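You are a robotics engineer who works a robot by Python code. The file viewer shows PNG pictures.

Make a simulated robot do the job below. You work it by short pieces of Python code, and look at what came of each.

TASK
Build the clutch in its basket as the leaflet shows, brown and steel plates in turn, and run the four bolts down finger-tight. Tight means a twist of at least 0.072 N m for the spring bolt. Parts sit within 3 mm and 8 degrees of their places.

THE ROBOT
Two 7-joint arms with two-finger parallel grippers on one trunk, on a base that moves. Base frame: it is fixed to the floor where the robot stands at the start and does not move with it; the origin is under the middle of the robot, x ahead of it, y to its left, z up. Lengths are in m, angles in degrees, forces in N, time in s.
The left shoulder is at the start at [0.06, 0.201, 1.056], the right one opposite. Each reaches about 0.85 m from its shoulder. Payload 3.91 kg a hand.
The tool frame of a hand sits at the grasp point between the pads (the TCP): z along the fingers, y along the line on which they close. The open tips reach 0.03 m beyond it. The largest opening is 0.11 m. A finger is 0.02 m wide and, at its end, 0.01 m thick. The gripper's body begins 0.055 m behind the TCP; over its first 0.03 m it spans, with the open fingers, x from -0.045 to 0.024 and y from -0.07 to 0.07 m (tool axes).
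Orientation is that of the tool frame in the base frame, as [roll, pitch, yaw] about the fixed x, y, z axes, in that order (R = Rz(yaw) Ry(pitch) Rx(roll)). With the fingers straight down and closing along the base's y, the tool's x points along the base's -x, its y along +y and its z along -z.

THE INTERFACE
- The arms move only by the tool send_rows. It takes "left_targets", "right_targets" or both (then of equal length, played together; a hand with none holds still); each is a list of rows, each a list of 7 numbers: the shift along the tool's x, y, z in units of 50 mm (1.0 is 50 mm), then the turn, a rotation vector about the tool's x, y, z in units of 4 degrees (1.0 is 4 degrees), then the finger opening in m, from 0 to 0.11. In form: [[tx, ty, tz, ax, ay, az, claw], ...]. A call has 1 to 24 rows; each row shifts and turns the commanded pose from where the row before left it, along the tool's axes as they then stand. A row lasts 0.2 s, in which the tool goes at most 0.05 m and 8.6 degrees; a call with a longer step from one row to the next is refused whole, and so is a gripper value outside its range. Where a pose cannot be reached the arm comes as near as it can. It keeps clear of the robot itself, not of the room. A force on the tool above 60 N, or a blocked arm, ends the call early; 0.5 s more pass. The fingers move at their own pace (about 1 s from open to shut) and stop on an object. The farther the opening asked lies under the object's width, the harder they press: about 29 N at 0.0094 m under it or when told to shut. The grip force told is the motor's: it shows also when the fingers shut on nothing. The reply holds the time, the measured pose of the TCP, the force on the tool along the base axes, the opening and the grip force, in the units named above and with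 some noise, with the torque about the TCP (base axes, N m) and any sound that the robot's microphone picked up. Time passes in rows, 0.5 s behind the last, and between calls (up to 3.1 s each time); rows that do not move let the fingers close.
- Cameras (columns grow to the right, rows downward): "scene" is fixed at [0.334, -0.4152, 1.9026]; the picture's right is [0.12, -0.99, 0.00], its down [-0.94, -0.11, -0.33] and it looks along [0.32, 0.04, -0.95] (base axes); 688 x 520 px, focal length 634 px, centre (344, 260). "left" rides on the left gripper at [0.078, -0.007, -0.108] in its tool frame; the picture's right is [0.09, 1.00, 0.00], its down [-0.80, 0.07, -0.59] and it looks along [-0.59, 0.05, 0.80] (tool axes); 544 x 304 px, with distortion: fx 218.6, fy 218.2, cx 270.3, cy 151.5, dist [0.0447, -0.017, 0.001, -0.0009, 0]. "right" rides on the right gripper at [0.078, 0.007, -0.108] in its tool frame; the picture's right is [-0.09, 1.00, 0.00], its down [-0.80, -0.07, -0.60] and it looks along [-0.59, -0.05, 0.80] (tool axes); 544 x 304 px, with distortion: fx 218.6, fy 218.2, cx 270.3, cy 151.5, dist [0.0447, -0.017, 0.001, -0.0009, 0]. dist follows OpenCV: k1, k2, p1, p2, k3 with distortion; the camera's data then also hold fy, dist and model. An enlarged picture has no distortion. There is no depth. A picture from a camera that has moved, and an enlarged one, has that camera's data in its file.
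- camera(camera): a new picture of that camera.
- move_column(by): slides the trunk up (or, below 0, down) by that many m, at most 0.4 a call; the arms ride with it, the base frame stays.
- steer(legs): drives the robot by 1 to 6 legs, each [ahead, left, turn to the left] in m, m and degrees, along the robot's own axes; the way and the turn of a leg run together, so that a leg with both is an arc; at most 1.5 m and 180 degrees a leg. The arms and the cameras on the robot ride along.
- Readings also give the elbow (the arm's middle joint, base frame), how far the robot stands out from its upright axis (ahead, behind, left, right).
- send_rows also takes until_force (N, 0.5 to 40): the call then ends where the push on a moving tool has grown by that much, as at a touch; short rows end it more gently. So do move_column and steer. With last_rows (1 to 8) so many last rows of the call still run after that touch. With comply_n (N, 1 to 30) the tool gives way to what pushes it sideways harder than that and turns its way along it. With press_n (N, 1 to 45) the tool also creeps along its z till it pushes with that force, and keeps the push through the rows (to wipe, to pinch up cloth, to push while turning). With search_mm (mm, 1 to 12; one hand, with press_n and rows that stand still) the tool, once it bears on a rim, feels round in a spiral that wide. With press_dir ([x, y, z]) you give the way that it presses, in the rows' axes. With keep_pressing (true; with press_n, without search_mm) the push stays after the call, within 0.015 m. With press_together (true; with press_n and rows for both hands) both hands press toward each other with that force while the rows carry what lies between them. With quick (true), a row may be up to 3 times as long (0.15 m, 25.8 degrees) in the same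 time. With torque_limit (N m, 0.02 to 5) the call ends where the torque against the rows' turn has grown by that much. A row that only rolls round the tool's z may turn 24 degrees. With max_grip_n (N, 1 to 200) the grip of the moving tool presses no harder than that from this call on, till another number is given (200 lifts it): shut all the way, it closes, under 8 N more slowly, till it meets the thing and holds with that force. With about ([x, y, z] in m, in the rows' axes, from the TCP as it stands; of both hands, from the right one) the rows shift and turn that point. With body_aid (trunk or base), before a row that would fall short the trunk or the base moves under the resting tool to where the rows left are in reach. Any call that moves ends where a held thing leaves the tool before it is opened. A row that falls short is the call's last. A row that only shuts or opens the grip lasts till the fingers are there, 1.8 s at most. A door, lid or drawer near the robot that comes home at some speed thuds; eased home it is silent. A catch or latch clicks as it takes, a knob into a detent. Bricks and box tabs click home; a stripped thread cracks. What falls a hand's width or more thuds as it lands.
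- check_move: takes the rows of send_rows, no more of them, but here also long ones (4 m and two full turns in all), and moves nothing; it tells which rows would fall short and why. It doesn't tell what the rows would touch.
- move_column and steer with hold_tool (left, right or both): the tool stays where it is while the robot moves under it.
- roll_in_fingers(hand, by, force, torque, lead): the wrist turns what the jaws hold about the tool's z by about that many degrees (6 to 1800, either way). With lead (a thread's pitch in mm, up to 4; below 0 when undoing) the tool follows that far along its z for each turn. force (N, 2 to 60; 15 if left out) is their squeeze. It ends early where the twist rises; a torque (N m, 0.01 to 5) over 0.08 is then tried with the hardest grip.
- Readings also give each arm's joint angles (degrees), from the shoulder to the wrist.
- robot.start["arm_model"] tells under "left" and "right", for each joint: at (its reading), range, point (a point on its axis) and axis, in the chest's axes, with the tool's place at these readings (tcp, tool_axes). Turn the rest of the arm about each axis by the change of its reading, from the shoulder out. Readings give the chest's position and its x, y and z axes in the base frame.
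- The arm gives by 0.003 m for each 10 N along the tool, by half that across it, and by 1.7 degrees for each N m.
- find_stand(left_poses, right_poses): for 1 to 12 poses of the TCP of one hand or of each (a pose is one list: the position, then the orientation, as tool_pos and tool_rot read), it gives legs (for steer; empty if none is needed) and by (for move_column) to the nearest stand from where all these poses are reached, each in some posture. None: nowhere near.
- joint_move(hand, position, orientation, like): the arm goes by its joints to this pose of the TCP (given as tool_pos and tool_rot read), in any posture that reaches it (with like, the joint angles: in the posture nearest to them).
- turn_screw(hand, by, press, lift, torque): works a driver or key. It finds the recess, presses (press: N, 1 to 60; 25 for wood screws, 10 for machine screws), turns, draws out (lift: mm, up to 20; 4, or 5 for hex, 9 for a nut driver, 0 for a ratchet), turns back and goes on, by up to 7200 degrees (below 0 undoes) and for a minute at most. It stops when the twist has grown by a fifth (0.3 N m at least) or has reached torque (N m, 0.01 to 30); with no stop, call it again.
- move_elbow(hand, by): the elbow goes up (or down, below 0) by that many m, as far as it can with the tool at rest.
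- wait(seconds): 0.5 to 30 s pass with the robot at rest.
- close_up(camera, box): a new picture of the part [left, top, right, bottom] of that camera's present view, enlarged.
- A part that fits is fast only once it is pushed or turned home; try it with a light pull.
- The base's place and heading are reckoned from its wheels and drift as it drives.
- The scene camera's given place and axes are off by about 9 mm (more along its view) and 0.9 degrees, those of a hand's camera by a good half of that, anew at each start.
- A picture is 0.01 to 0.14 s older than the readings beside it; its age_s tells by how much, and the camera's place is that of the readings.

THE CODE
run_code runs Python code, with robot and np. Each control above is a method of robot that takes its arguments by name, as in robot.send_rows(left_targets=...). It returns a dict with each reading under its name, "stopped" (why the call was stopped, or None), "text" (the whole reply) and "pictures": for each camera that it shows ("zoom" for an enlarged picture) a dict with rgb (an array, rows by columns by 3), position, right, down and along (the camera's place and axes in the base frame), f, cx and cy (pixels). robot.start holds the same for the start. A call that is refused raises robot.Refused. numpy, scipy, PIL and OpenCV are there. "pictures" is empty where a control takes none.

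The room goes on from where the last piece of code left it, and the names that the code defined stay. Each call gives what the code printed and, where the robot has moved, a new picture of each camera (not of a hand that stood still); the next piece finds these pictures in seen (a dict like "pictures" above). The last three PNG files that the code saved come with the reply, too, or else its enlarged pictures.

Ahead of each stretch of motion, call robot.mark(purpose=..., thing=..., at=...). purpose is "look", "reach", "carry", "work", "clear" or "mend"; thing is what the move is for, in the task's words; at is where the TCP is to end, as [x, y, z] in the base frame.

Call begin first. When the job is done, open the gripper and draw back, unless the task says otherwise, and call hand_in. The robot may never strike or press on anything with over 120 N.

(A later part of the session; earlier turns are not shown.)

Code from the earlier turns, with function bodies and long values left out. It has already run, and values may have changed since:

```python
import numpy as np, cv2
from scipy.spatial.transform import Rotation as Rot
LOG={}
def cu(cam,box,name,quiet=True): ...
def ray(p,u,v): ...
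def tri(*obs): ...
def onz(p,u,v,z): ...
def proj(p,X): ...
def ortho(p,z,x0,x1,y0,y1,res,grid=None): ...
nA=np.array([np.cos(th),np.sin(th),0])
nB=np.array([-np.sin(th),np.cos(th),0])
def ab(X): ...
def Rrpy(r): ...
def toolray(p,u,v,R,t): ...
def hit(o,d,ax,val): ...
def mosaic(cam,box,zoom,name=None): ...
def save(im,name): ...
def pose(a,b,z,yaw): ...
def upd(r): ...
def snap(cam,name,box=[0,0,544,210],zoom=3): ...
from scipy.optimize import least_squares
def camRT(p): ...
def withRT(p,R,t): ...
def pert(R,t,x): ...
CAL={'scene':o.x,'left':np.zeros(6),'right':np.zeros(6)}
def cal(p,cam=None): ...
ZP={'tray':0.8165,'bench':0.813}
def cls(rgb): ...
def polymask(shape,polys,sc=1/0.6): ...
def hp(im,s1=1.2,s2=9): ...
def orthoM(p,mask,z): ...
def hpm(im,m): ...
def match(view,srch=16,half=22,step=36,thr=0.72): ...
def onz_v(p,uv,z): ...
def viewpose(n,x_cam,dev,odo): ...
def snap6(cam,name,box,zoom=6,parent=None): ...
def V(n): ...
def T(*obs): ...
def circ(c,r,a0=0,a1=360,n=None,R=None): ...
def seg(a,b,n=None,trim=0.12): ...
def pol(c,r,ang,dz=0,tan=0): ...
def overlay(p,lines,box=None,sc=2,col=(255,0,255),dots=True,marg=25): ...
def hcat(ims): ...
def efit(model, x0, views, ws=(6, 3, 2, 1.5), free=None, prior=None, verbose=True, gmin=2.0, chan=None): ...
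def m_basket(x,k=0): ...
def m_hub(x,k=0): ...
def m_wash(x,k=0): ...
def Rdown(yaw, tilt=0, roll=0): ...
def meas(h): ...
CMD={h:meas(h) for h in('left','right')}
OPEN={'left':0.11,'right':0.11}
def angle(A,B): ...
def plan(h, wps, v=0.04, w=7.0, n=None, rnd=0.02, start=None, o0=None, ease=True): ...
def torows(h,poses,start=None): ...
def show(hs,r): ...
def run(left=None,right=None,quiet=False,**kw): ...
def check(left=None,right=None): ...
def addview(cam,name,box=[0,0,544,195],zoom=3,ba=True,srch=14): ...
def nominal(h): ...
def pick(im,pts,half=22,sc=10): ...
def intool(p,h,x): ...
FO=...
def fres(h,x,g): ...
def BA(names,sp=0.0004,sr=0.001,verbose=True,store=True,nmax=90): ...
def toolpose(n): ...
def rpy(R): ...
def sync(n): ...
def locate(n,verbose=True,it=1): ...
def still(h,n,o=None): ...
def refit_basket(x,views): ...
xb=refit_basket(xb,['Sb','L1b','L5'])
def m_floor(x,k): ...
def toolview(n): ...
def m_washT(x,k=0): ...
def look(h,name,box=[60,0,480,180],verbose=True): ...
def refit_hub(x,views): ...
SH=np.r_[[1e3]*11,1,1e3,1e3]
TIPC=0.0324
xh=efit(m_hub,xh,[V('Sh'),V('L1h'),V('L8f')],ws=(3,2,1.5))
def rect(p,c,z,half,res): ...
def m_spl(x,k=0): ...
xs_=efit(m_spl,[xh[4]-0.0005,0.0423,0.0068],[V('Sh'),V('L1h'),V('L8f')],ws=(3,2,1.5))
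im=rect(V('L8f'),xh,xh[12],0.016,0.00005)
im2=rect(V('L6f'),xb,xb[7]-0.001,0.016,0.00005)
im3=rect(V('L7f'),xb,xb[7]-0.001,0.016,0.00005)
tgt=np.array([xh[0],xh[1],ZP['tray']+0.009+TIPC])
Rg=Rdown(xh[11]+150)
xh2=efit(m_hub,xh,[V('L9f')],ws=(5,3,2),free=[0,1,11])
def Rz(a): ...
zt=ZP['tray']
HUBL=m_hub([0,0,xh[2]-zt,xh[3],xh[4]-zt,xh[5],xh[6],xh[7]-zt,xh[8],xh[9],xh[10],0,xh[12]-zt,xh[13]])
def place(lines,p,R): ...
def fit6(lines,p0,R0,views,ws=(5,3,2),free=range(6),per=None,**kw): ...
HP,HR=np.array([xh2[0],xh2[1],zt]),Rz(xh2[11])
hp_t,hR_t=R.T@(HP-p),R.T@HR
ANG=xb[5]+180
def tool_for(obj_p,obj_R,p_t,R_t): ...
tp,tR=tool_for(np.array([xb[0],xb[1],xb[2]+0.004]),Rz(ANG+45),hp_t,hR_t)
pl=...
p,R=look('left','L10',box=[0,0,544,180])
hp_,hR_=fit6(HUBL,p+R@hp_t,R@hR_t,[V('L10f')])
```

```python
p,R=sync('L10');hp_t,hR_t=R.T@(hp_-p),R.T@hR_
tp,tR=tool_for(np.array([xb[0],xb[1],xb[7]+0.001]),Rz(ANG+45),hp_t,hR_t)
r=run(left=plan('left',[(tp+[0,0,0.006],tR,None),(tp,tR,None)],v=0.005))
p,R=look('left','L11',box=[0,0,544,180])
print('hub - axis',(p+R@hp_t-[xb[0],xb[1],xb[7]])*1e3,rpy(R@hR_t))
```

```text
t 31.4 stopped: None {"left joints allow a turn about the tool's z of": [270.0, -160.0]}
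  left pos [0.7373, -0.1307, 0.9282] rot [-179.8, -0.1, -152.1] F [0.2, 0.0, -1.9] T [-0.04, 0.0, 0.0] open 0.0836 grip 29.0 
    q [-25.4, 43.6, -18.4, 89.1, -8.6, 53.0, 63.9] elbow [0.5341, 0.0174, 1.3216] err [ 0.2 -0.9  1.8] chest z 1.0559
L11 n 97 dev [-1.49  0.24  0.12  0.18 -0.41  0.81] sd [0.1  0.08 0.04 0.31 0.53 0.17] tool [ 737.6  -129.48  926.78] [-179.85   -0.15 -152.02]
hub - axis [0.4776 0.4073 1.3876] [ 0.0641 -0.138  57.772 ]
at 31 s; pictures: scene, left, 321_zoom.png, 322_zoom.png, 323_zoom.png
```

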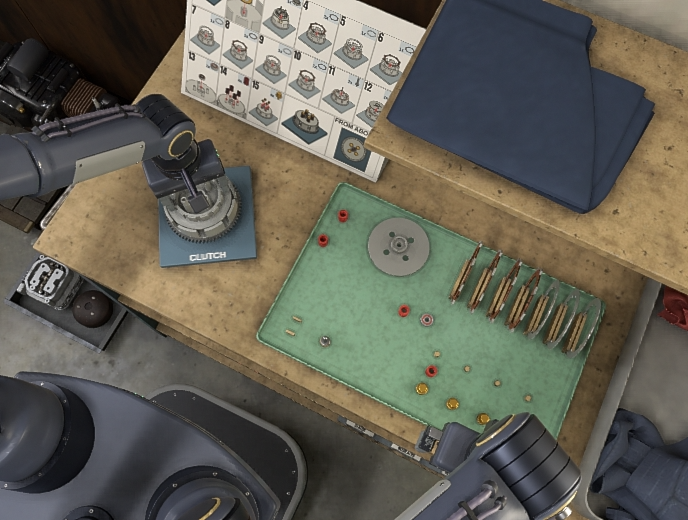

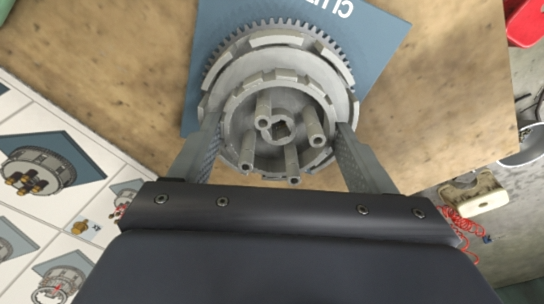

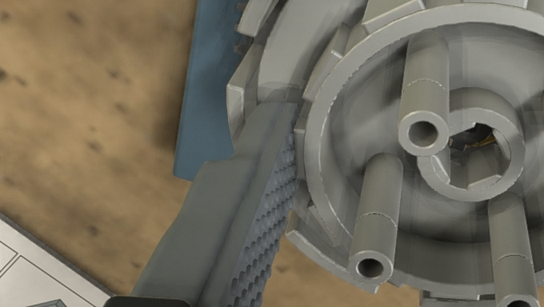

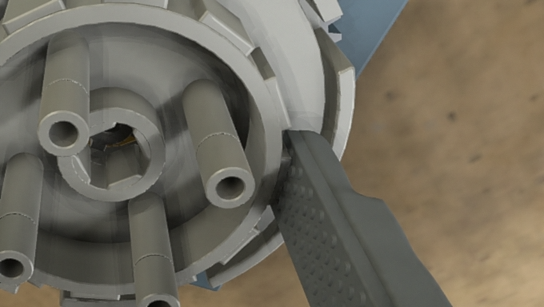

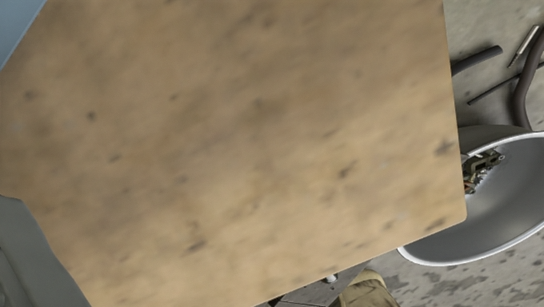

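```python
def chain(h,steps,start=None):
    # steps: (pos,R,opening,n) straight pieces
    pl=[];s=start or CMD[h];o0=OPEN[h]
    for p,R,o,n in steps:
        pl+=plan(h,[(p,R,o)],n=n,ease=False,start=s,o0=o0);s=pl[-1][:2];o0=pl[-1][2]
    return pl
sync('L11')
f=lambda z:tool_for(np.array([xb[0],xb[1],z]),Rz(ANG+45),hp_t,hR_t)
pl=chain('left',[(*f(xb[7]+0.0010),None,1),(*f(xb[7]-0.003),None,4),(*f(0.8665),None,4),(*f(0.8615),None,4)])
r=run(left=pl,until_force=5)
p,R=look('left','L12',box=[0,0,544,180])
print('hub',(p+R@hp_t-[xb[0],xb[1],0])*1e3,rpy(R@hR_t))
snap6('left','L12f',[232,100,323,151],parent='L12');save(cv2.resize(LOG['L12f']['rgb'],None,fx=1.5,fy=1.5,interpolation=cv2.INTER_CUBIC),'m')
```

```text
t 33.1 stopped: stopped in row 6 (left hand): the force on the tool changed by as much as was asked; the commanded pose now lies on the row's line, as far along as the tool got {"left joints allow a turn about the tool's z of": [270.0, -160.0], 'stopped in row 6 (left hand)': "the force on the tool changed by as much as was asked; the commanded pose now lies on the row's line, as far along as the tool got"}
  left pos [0.738, -0.1312, 0.9258] rot [-179.5, -0.3, -152.1] F [1.0, 0.1, -0.7] T [0.01, -0.07, -0.01] open 0.0836 grip 29.6 
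    q [-25.2, 43.6, -18.2, 89.3, -8.4, 52.5, 63.7] elbow [0.5341, 0.0174, 1.3216] err [0. 0. 0.] chest z 1.0559
L12 n 96 dev [-0.36  0.89  0.43 -1.18 -0.79  0.66] sd [0.09 0.08 0.04 0.33 0.52 0.16] tool [ 737.34 -130.68  925.76] [-179.41   -0.29 -152.02]
hub [  0.2791  -1.1289 883.0347] [-0.2416  0.2069 57.771 ]
at 33 s; pictures: scene, m.png
```

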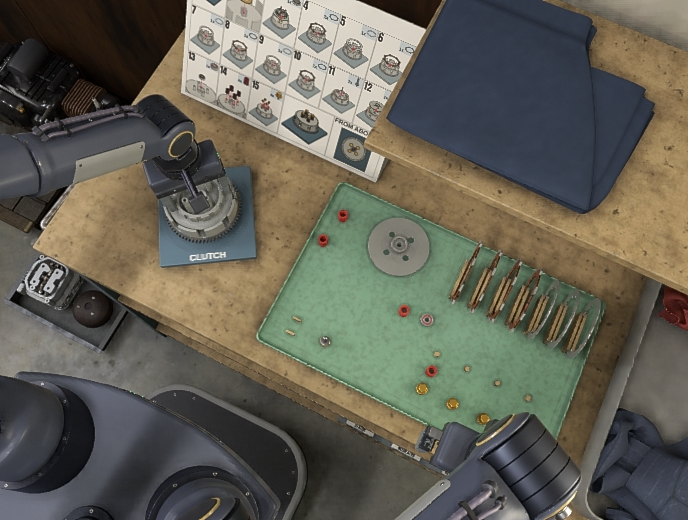

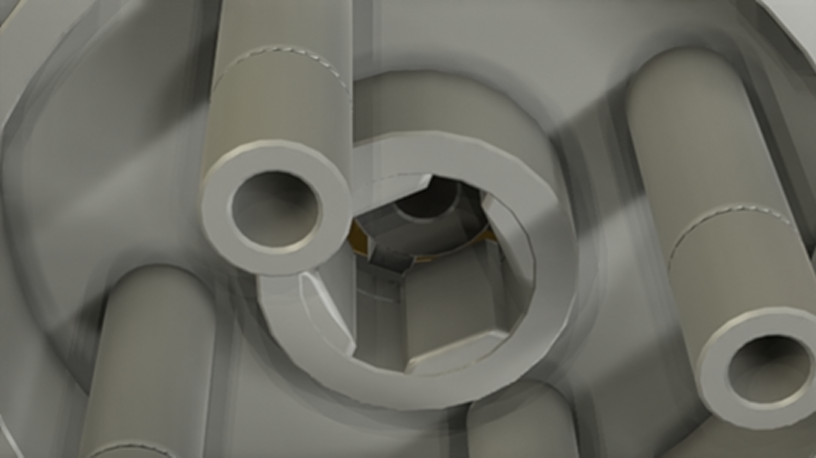

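```python
p,R=sync('L12')
d=np.array([-0.00028,0.00125,0])
pl=chain('left',[(p+d,R,None,6),(p+d,R,None,6)])
r=run(left=pl,press_n=3)
p,R=look('left','L13',box=[0,0,544,180])
print('hub',(p+R@hp_t-[xb[0],xb[1],0])*1e3,rpy(R@hR_t))
snap6('left','L13f',[232,100,323,151],parent='L13');save(cv2.resize(LOG['L13f']['rgb'],None,fx=1.5,fy=1.5,interpolation=cv2.INTER_CUBIC),'m')
```

```text
t 35.9 stopped: None {'left_mean force': [-0.76, 0.02, 0.56], 'right_mean force': [-0.01, 0.13, 0.18], "left joints allow a turn about the tool's z of": [270.0, -160.0]}
  left pos [0.7383, -0.1291, 0.9263] rot [-179.5, -0.3, -152.1] F [1.5, 0.8, -0.6] T [-0.02, -0.01, -0.01] open 0.0836 grip 29.2 
    q [-25.1, 43.4, -18.3, 89.6, -8.4, 52.4, 63.5] elbow [0.537, 0.0169, 1.3222] err [0. 0. 0.] chest z 1.0559
L13 n 95 dev [ 0.27 -0.18  0.52 -0.15  1.67  0.55] sd [0.1  0.08 0.04 0.32 0.54 0.17] tool [ 737.04 -128.54  925.68] [-179.38   -0.26 -152.02]
hub [  0.0064   1.0073 882.9549] [-0.2866  0.1919 57.7744]
at 36 s; pictures: scene, m.png
```

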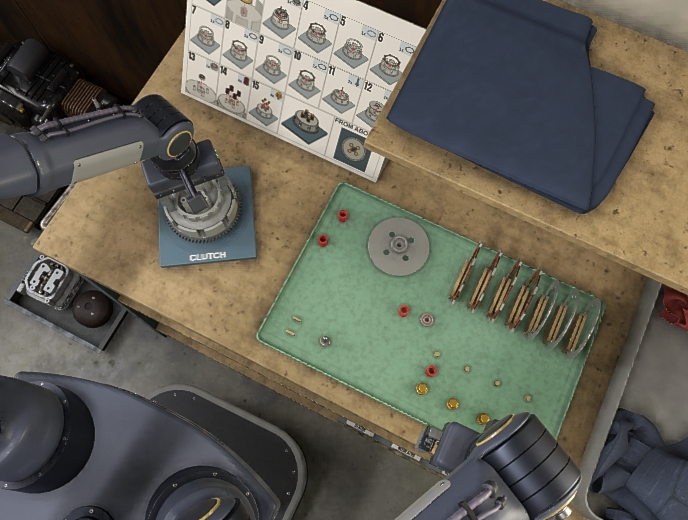

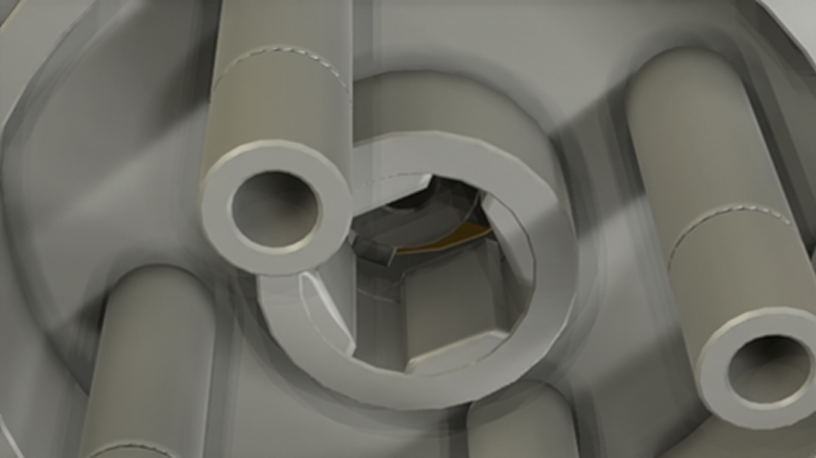

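```python
p,R=sync('L13')
d=np.array([0.0,-0.0011,0])
pl=chain('left',[(p+d,R,None,8),(p+d,R,None,6)])
r=run(left=pl,press_n=4)
print(r['text'][-300:])
p,R=look('left','L14',box=[0,0,544,180])
print('hub',(p+R@hp_t-[xb[0],xb[1],0])*1e3,rpy(R@hR_t))
snap6('left','L14f',[232,100,323,151],parent='L14');save(cv2.resize(LOG['L14f']['rgb'],None,fx=1.5,fy=1.5,interpolation=cv2.INTER_CUBIC),'m')
```

```text
t 39.0 stopped: None {'left_mean force': [0.94, 0.85, -1.91], 'right_mean force': [-0.23, -0.06, -0.11], "left joints allow a turn about the tool's z of": [270.0, -160.0]}
  left pos [0.7359, -0.129, 0.9105] rot [-179.6, -0.2, -152.1] F [1.0, 0.6, -2.0] T [0.05, -0.03, -0.01] open 0.0836 grip 29.1 
    q [-24.7, 45.2, -18.3, 90.1, -8.3, 50.1, 63.7] elbow [0.5391, 0.0121, 1.3142] err [0. 0. 0.] chest z 1.0559
about the tool's z of: [270.0, -160.0]
trunk travel left (down, up): [-0.5, 0.09]
robot x, y, heading: [0.2199, -0.0748, -19.3]
stands out: [0.568, 0.287, 0.294, 0.498]
chest position: [0.2192, -0.0745, 1.0559]
chest axes: [[0.9449, -0.3274, -0.0017], [0.3274, 0.9449, 0.0004], [0.0014, -0.001, 1.0]]
L14 n 94 dev [-0.22  0.41 -0.61 -2.06 -1.    1.11] sd [0.08 0.08 0.03 0.31 0.5  0.17] tool [ 736.75 -130.05  908.98] [-179.51   -0.19 -152.  ]
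hub [ -0.2849  -0.397  866.2482] [-0.2071  0.0705 57.7873]
at 39 s; pictures: scene, left, m.png
```

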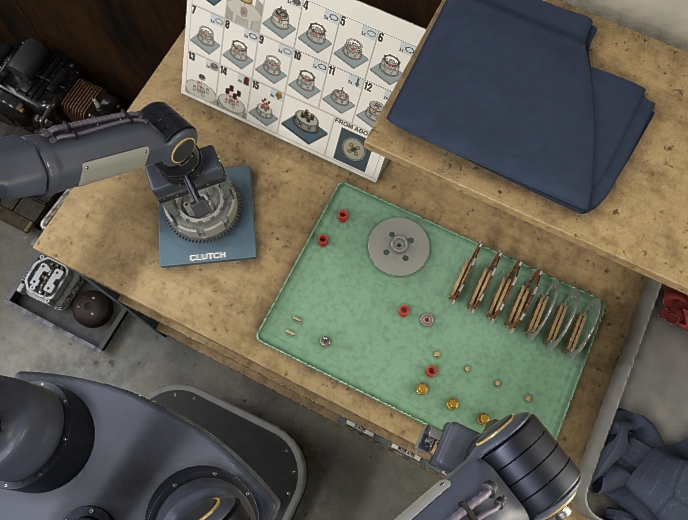

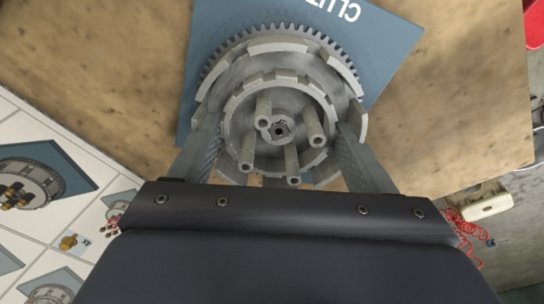

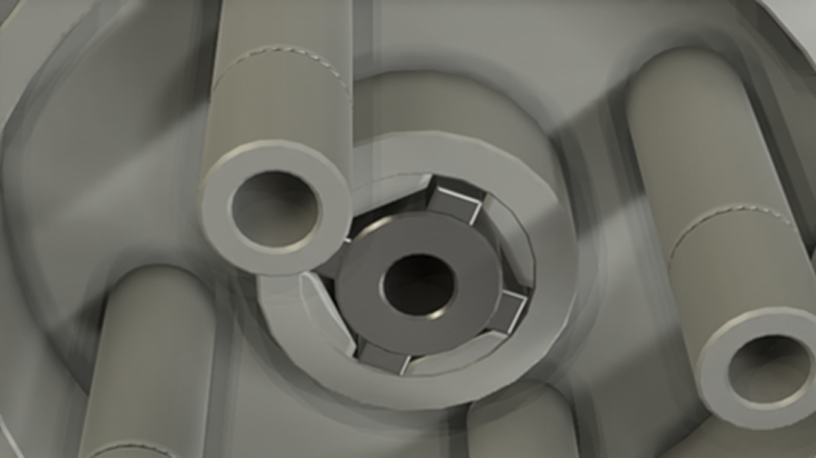

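```python
p,R=sync('L14')
r=run(left=chain('left',[(p+[0.0002,0.0003,0],R,None,2),(p+[0.0002,0.0003,0],R,None,3)]),press_n=6)
p,R=look('left','L15',box=[0,0,544,180])
print('hub',(p+R@hp_t-[xb[0],xb[1],0])*1e3,rpy(R@hR_t))
# brown plate: frame with x to a tab, z along the normal
def brown(ri=0.044,ro=0.055,rt=0.0615,hw=0.006,z=0.0015,zt=None):
    zt=z if zt is None else zt
    L=[circ([0,0,z],ri,0,357,100)]
    for i in range(8):
        a=45*i;c=[0,0,zt]
        L+=[circ([0,0,z],ro,a+9,a+36,12),seg(pol(c,rt,a,tan=-hw),pol(c,rt,a,tan=hw),8)]+[seg(pol(c,ro+0.0005,a,tan=s*hw),pol(c,rt,a,tan=s*hw),5) for s in(1,-1)]
    return L
t1=T(('Sp',458,349),('L1p',328/1.5,348/1.5));t2=T(('Sp',533,190),('L1p',362/1.5,590/1.5));t3=T(('Sp',407,433),('L1p',487/1.5,128/1.5));t4=T(('Sp',574,92),('L1p',546/1.5,735/1.5))
for t in(t3,t1,t2,t4): print(t,ab(t[0]))
```

```text
t 40.1 stopped: None {'left_mean force': [-0.73, 1.04, 4.45], 'right_mean force': [0.28, 0.32, 0.13], "left joints allow a turn about the tool's z of": [270.0, -160.0]}
  left pos [0.7384, -0.1299, 0.9077] rot [-179.7, -0.3, -152.1] F [-0.6, 1.6, 4.8] T [0.16, 0.05, 0.03] open 0.0836 grip 28.9 
    q [-24.5, 45.5, -18.2, 89.8, -8.3, 50.1, 63.6] elbow [0.5442, 0.0148, 1.3143] err [0. 0. 0.] chest z 1.056
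L15 n 92 dev [-0.77  1.11 -0.33  0.24 -0.71 -0.01] sd [0.08 0.08 0.03 0.32 0.5  0.17] tool [ 736.86 -130.06  907.51] [-179.64   -0.28 -152.03]
hub [ -0.2743  -0.3602 864.7799] [-0.0565  0.0836 57.7636]
(array([ 0.6046, -0.5769,  0.8833]), [1.4, 1.4]) [ 0.7594 -0.3486  0.8833]
(array([ 0.6192, -0.5824,  0.9254]), [0.0, 0.0]) [ 0.775  -0.3491  0.9254]
(array([ 0.6573, -0.5974,  0.9395]), [3.6, 3.6]) [ 0.816  -0.3509  0.9395]
(array([ 0.6943, -0.6094,  0.9273]), [0.3, 0.3]) [ 0.8549 -0.3502  0.9273]
at 40 s; pictures: scene, 373_zoom.png, 374_zoom.png, 375_zoom.png
```

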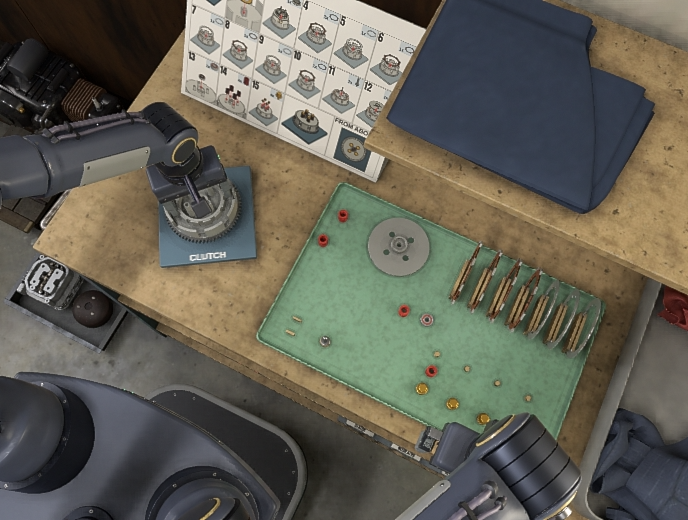

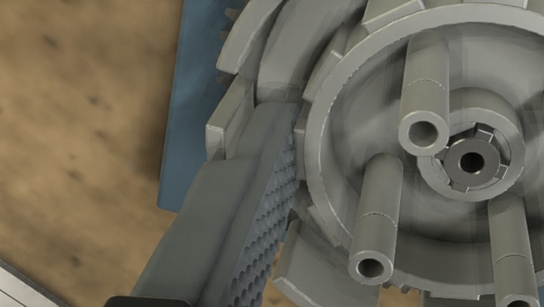

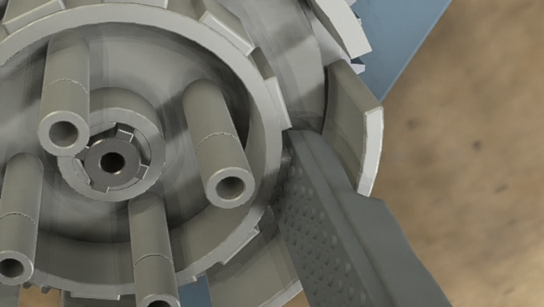

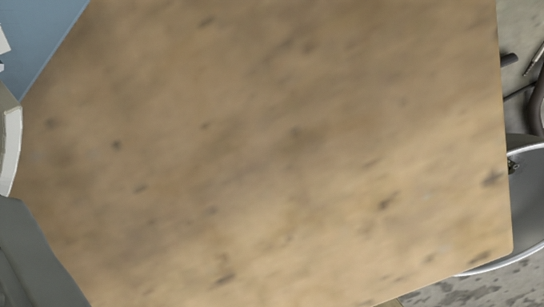

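```python
ZHUB=0.8648
def Rrack(yaw,lean,spin):
    # z: the plate's normal (towards +b), x: to a tab/tooth, spin 0 = straight up
    n=np.array([-np.sin(np.radians(yaw)),np.cos(np.radians(yaw)),0]);up=np.array([0,0,1.]);R=np.stack([up,np.cross(n,up),n],1)
    return R@Rot.from_euler('y',lean,degrees=True).as_matrix()@Rz(spin)
def W(a,b,z): return a*nA+b*nB+np.array([0,0,z])
def m_b1(x,k=0):
    a,b,z,yaw,lean,spin,ri,ro,rt,hw,ht=x;R=Rrack(yaw,lean,spin);c=W(a,b,z)
    if k==0:
        L=[circ([0,0,0.0015],ri,-95,110,70)]
        for i in(-2,-1,0,1,2):
            an=45*i;cc=[0,0,ht]
            L+=[seg(pol(cc,rt,an,tan=-hw),pol(cc,rt,an,tan=hw),8),seg(pol(cc,rt,an,-2*ht,tan=-hw),pol(cc,rt,an,-2*ht,tan=hw),8)]+[seg(pol(cc,ro+0.0005,an,tan=s*hw),pol(cc,rt,an,tan=s*hw),5) for s in(1,-1)]
            if i<2: L.append(circ([0,0,0.0015],ro,an+9,an+36,12))
    else:
        L=[]
        for i in(-1,0,1):
            an=45*i;P=[pol([0,0,sz*ht],rt,an,tan=s*hw) for sz,s in((1,1),(1,-1),(-1,-1),(-1,1))]
            L+=[seg(P[j],P[(j+1)%4],6 if j%2==0 else 3,0.2) for j in range(4)]
    return place(L,c,R)
vp=[V('L1p'),V('Sp')]
x1=np.array([0.8175,-0.3497,0.8825,-19.3,0,0,0.044,0.055,0.0615,0.006,0.0015])
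x1=efit(m_b1,x1,vp,ws=(10,8,5,3),free=range(6));x1=efit(m_b1,x1,vp,ws=(4,3,2,1.5));print(x1*np.r_[1e3,1e3,1e3,1,1,1,[1e3]*5])
save(hcat([overlay(v,m_b1(x1,k),sc=2.2) for k,v in enumerate(vp)]),'m')
```

```text
fit: n 293, med 0.68 px, inliers 0.53
fit: n 271, med 0.35 px, inliers 0.80
[ 818.0566 -349.7641  882.1325  -19.9383   -0.3118    0.097    44.0921   55.3026   61.097     6.015     1.541 ]
at 40 s; pictures: m.png
```

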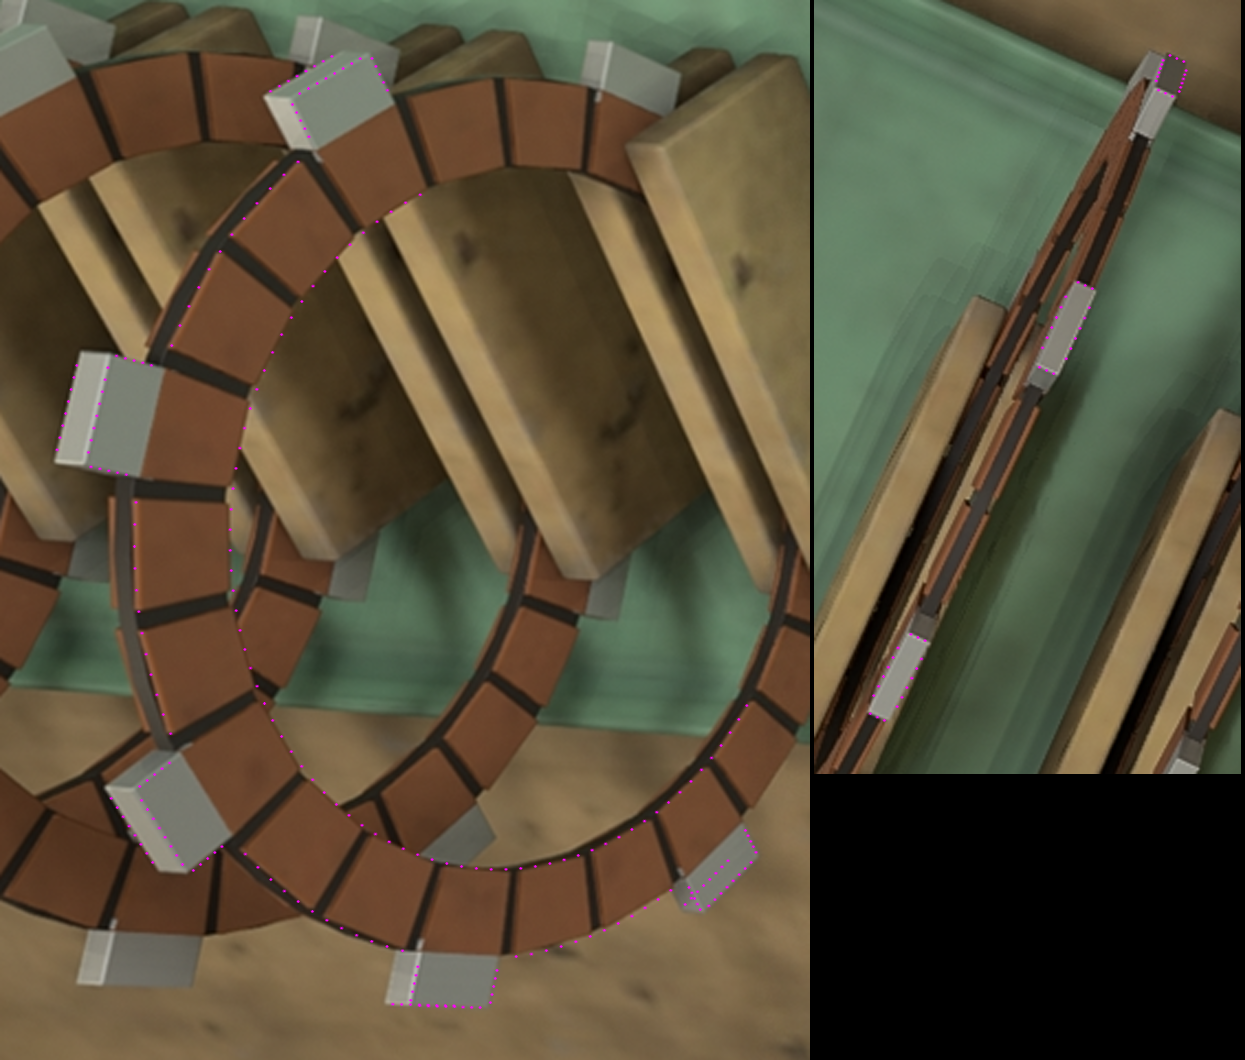

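```python
def planeview(p,c,R,half=0.066,res=0.0002):
    s=np.arange(half,-half,-res);X,Y=np.meshgrid(s,-s,indexing='ij')
    P=c+X.reshape(-1,1)*R[:,0]+Y.reshape(-1,1)*R[:,1]
    uv=proj(p,P).reshape(X.shape+(2,)).astype(np.float32)
    return cv2.remap(p['rgb'],uv[...,0]-0.5,uv[...,1]-0.5,cv2.INTER_CUBIC)
def m_s1(x,k=0):
    a,b,z,yaw,lean,spin,ri,ro,ht=x;R=Rrack(yaw,lean,spin);c=W(a,b,z)
    return place([circ([0,0,ht],ro,-100,95,90),circ([0,0,-ht],ro,-70,30,50)]+[circ([0,0,ht],ri,30*i+8,30*i+22,6) for i in range(-3,1)],c,R)
cs=[]
for uv in [(1231,610),(1110,558),(988,500)]:
    X=onz(V('Sp'),*uv,ZP['tray']+0.110);print(ab(X));cs.append(ab(X))
xs3=[];ims=[];im2=[]
for c in cs:
    x=np.array([0.8175+(c[1]+0.35)*0.016,c[1],ZP['tray']+0.055,-19.9,0,0,0.0435,0.055,0.0008])
    x=efit(m_s1,x,[V('Sp')],ws=(10,6,4,2),free=[0,1,4]);x=efit(m_s1,x,[V('Sp')],ws=(3,2),free=[0,1,3,4,6,8]);print(x*np.r_[1e3,1e3,1e3,1,1,1,[1e3]*3]);xs3.append(x)
    ims.append(overlay(V('Sp'),m_s1(x),sc=2));R=Rrack(*x[3:6]);im2.append(planeview(V('Sp'),W(*x[:3])+R[:,2]*x[8],R,0.06))
save(hcat(ims),'m');save(hcat(im2),'m2')
```

```text
[ 0.7953 -0.5567  0.9308]
[ 0.7947 -0.5236  0.9308]
[ 0.7955 -0.4896  0.9308]
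fit: n 93, med 0.55 px, inliers 0.66
fit: n 147, med 0.16 px, inliers 0.88
[ 815.5008 -559.4479  875.8418  -19.8863   -0.5705    0.       43.8655   55.        0.0161]
fit: n 163, med 0.21 px, inliers 0.90
fit: n 162, med 0.14 px, inliers 0.88
[ 815.3253 -524.8462  875.8418  -19.9542   -0.18      0.       43.8847   55.        0.8178]
fit: n 159, med 0.21 px, inliers 0.94
fit: n 158, med 0.15 px, inliers 0.93
[ 815.9624 -489.7593  875.8418  -19.9012   -0.1644    0.       43.914    55.        0.797 ]
at 40 s; pictures: m.png, m2.png
```

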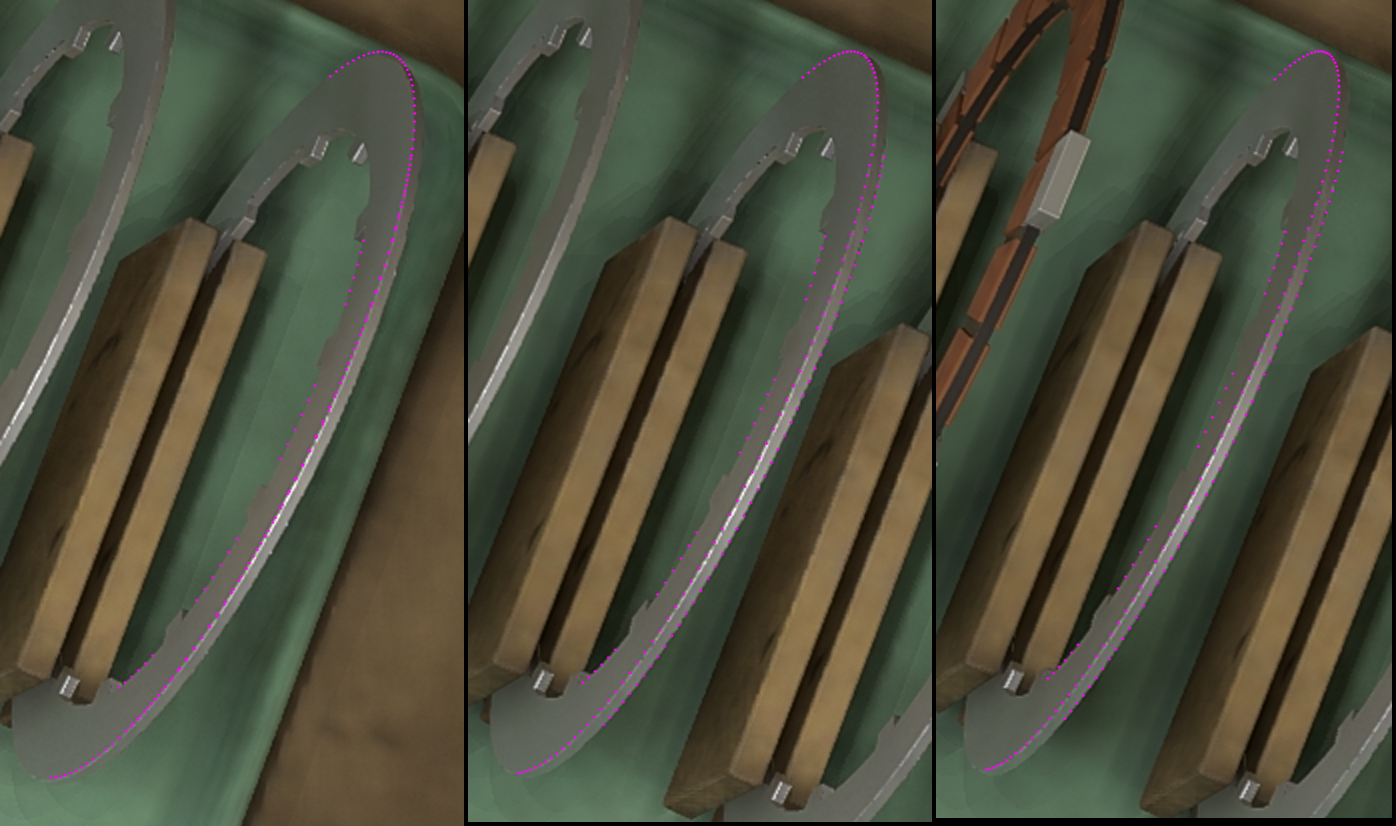

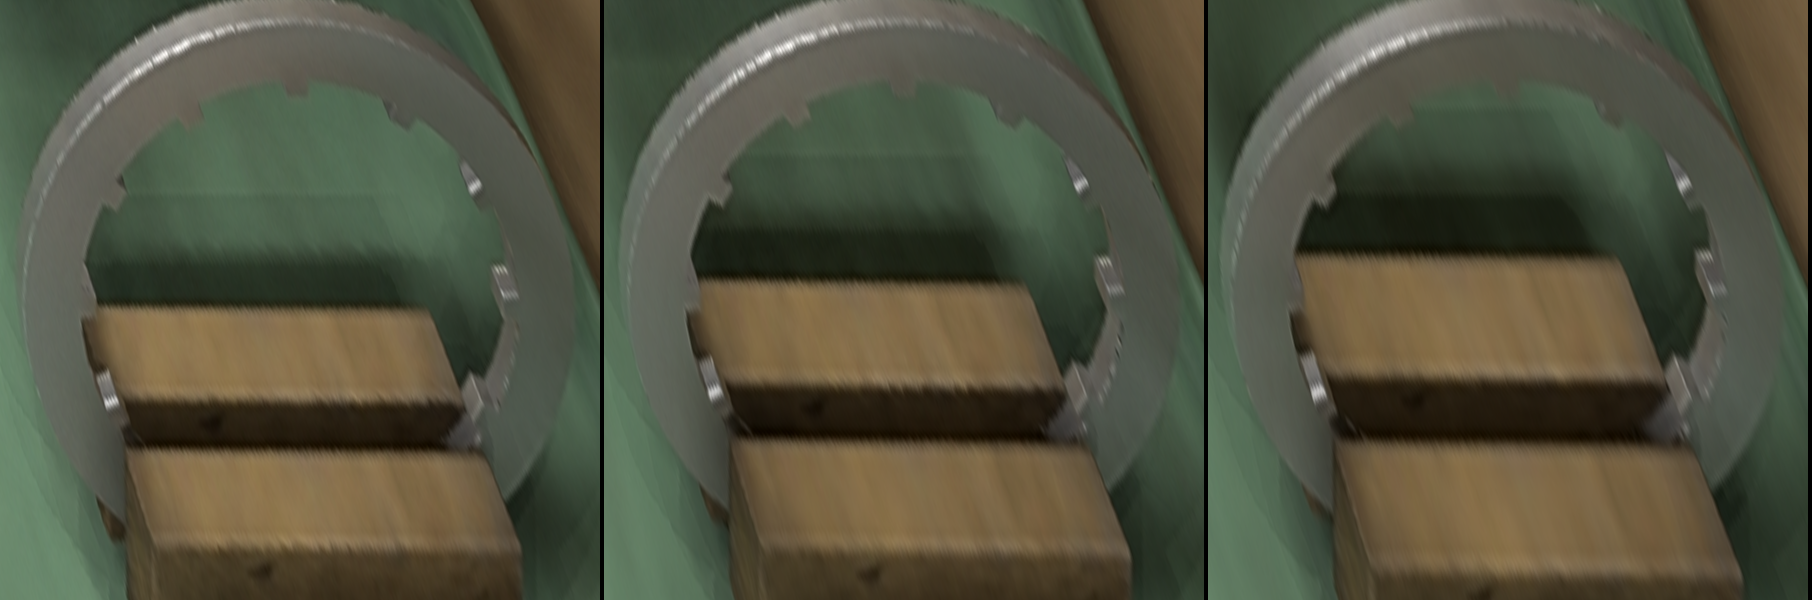

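```python
snap6('right','R1f1',[140,115,235,205],parent='R1');snap6('right','R1f2',[335,100,430,190],parent='R1')
save(hcat([cv2.resize(LOG[n]['rgb'],None,fx=1.5,fy=1.5,interpolation=cv2.INTER_CUBIC) for n in('R1f1','R1f2')]),'m')
RG=0.044+TIPC
def Ry(a): return Rot.from_euler('y',a,degrees=True).as_matrix()
def Rx(a): return Rot.from_euler('x',a,degrees=True).as_matrix()
def Rlay(psi,tilt,up):
    # tool z along heading psi, dipping by tilt; tool y up (up=1) or down
    z=np.array([np.cos(np.radians(psi))*np.cos(np.radians(tilt)),np.sin(np.radians(psi))*np.cos(np.radians(tilt)),-np.sin(np.radians(tilt))])
    y=np.array([0,0,1.])-z[2]*z;y*=up/np.linalg.norm(y);return np.stack([np.cross(y,z),y,z],1)
CMD['right']=toolpose('R1')
C1=W(*x1[:3]);Rp=Rdown(160.06,-45);g=C1-Rp[:,2]*RG
for up in(1,-1):
    Rl=Rlay(ANG,10,up);cl=np.array([xb[0],xb[1],0.895]);gl=cl-Rl[:,2]*RG
    pl=plan('right',[(g-Rp[:,2]*0.04,Rp,0.016),(g,None,None),(g+[0,0,0.06],None,None),(gl+[0,0,0.07],Rl,None),(gl,None,None)],v=0.05,w=10)
    print(up,rpy(Rl));check(right=pl)
```

```text
1 [100.      0.    102.618]
right 20 rows: every row is in reach
-1 [-100.       0.     -77.382]
right 23 rows: every row is in reach
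at 40 s; pictures: scene, m.png
```

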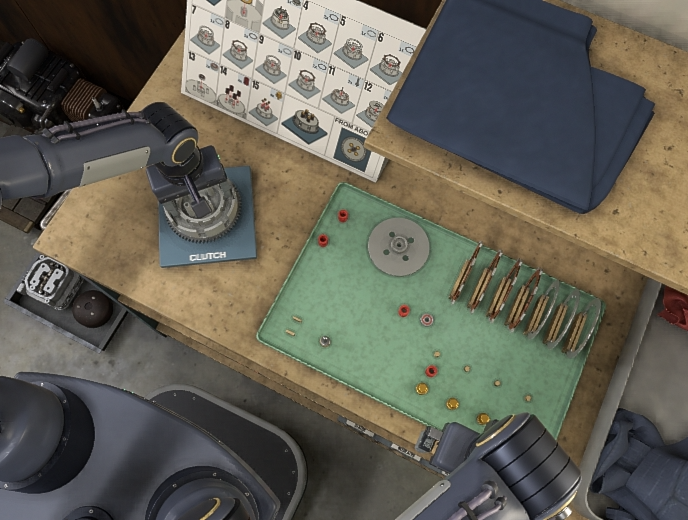

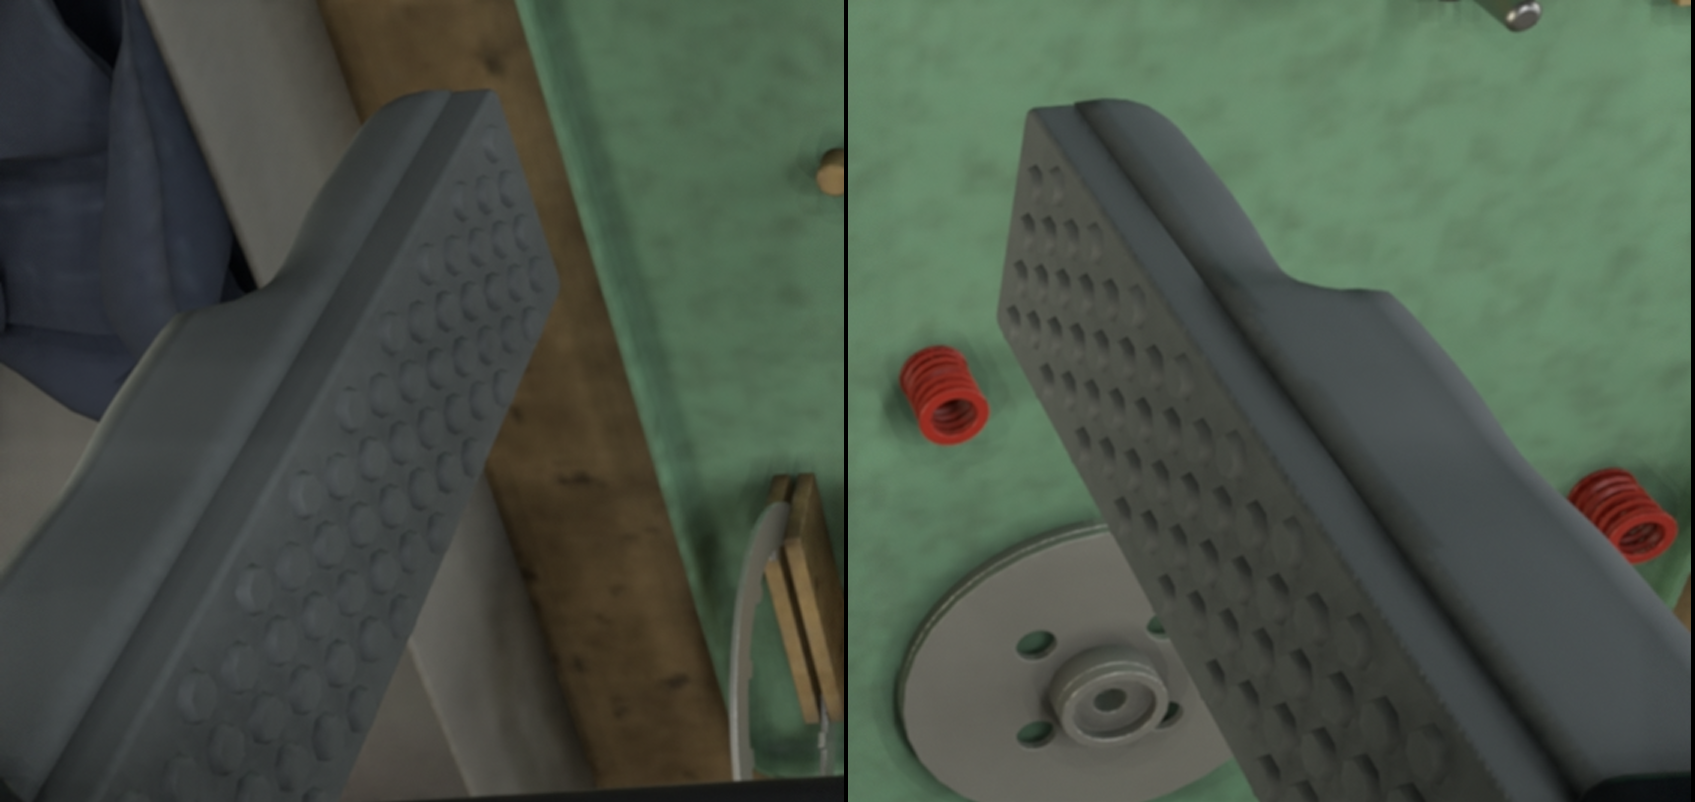

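```python
w1=int(LOG['R1f1']['rgb'].shape[1]*1.5)+4
FO['right']=[(LOG['R1f1'],-1,1,0.11,(495/1.5,89/1.5),1.2),(LOG['R1f1'],-1,-1,0.11,(559/1.5,282/1.5),2.5),(LOG['R1f2'],1,1,0.11,((1030-w1)/1.5,108.5/1.5),1.2),(LOG['R1f2'],1,-1,0.11,((997-w1)/1.5,318/1.5),2.5)]
h='right';f=lambda y:np.r_[fres(h,y,CAL['g']),(y[3:6]-CAL[h][3:])/0.0013]
o=least_squares(f,CAL[h],x_scale=0.001);print(w1,o.x*1e3,CAL[h]*1e3,o.fun)
p,R=sync('L15')
robot.mark(purpose='clear',thing='hub',at=[0.735,0.0,0.975])
PARK=(np.array([0.735,0.0,0.975]),Rdown(185))
pl=still('left',2,0.0895)+plan('left',[(p+[0,0,0.065],None,0.0895),(PARK[0],PARK[1],0.02)],o0=0.0895,v=0.03)
print([ (np.round(q[0],3),round(q[2],3)) for q in pl])
r=run(left=pl)
robot.mark(purpose='reach',thing='brown plate',at=list(g))
pr=plan('right',[(g-Rp[:,2]*0.07+[0,0,0.01],Rp,0.016),(g-Rp[:,2]*0.035,None,None)],v=0.04)
r=run(right=pr)
m=addview('right','R2',box=[0,0,544,304]);locate('R2');m2=addview('left','L16');locate('L16');save(m,'m');save(m2,'m2')
```

```text
848 [-2.6594 -3.8685 -1.289   3.1054 -4.4962  0.0578] [-3.7046 -3.8065 -1.6334  3.1981 -4.3901 -0.9143] [-0.079  -1.2408  0.4376  1.0582 -0.1485  0.0842  0.0817  1.4637 -0.0713 -0.0816  0.7478]
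[(array([ 0.737, -0.13 ,  0.908]), 0.089), (array([ 0.737, -0.13 ,  0.908]), 0.089), (array([ 0.737, -0.13 ,  0.917]), 0.089), (array([ 0.737, -0.13 ,  0.94 ]), 0.089), (array([ 0.737, -0.128,  0.964]), 0.089), (array([ 0.737, -0.109,  0.973]), 0.078), (array([ 0.736, -0.081,  0.973]), 0.064), (array([ 0.736, -0.054,  0.974]), 0.049), (array([ 0.735, -0.027,  0.974]), 0.035), (array([ 0.735, -0.007,  0.975]), 0.024), (array([0.735, 0.   , 0.975]), 0.02)]
t 44.0 stopped: None {"left joints allow a turn about the tool's z of": [220.0, -200.0]}
  left pos [0.7385, -0.0001, 0.9721] rot [-179.7, 0.0, -175.3] F [0.1, -0.1, 0.0] T [-0.01, 0.04, 0.01] open 0.02 grip 0.0 
    q [-13.3, 26.9, -16.8, 98.0, -14.7, 56.3, 30.3] elbow [0.5038, 0.1139, 1.3497] err [ 3.5 -0.1 -2.9] chest z 1.0559
t 47.1 stopped: None {"right joints allow a turn about the tool's z of": [340.0, -290.0]}
  right pos [0.5844, -0.5685, 0.9642] rot [-179.7, 44.8, 160.1] F [0.2, 0.2, -0.5] T [0.0, 0.0, -0.01] open 0.0163 grip 0.0 
    q [20.8, 18.1, -0.2, 117.0, -13.9, -3.8, -14.3] elbow [0.2526, -0.4535, 1.3452] err [-1.2  1.7  3.3] chest z 1.0559
R2 n 77 dev [-1.77  0.69 -0.55  1.29 -0.41  0.28] sd [0.09 0.1  0.11 0.19 0.28 0.33] tool [ 583.7  -568.45  962.23] [180.    44.77 160.07]
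L16 n 125 dev [ 0.11  1.4  -0.28  1.01  0.19  0.68] sd [0.08 0.08 0.08 0.27 0.39 0.15] tool [736.45   1.18 972.59] [-179.71   -0.15 -175.23]
at 47 s; pictures: scene, right, left, m.png, m2.png
```

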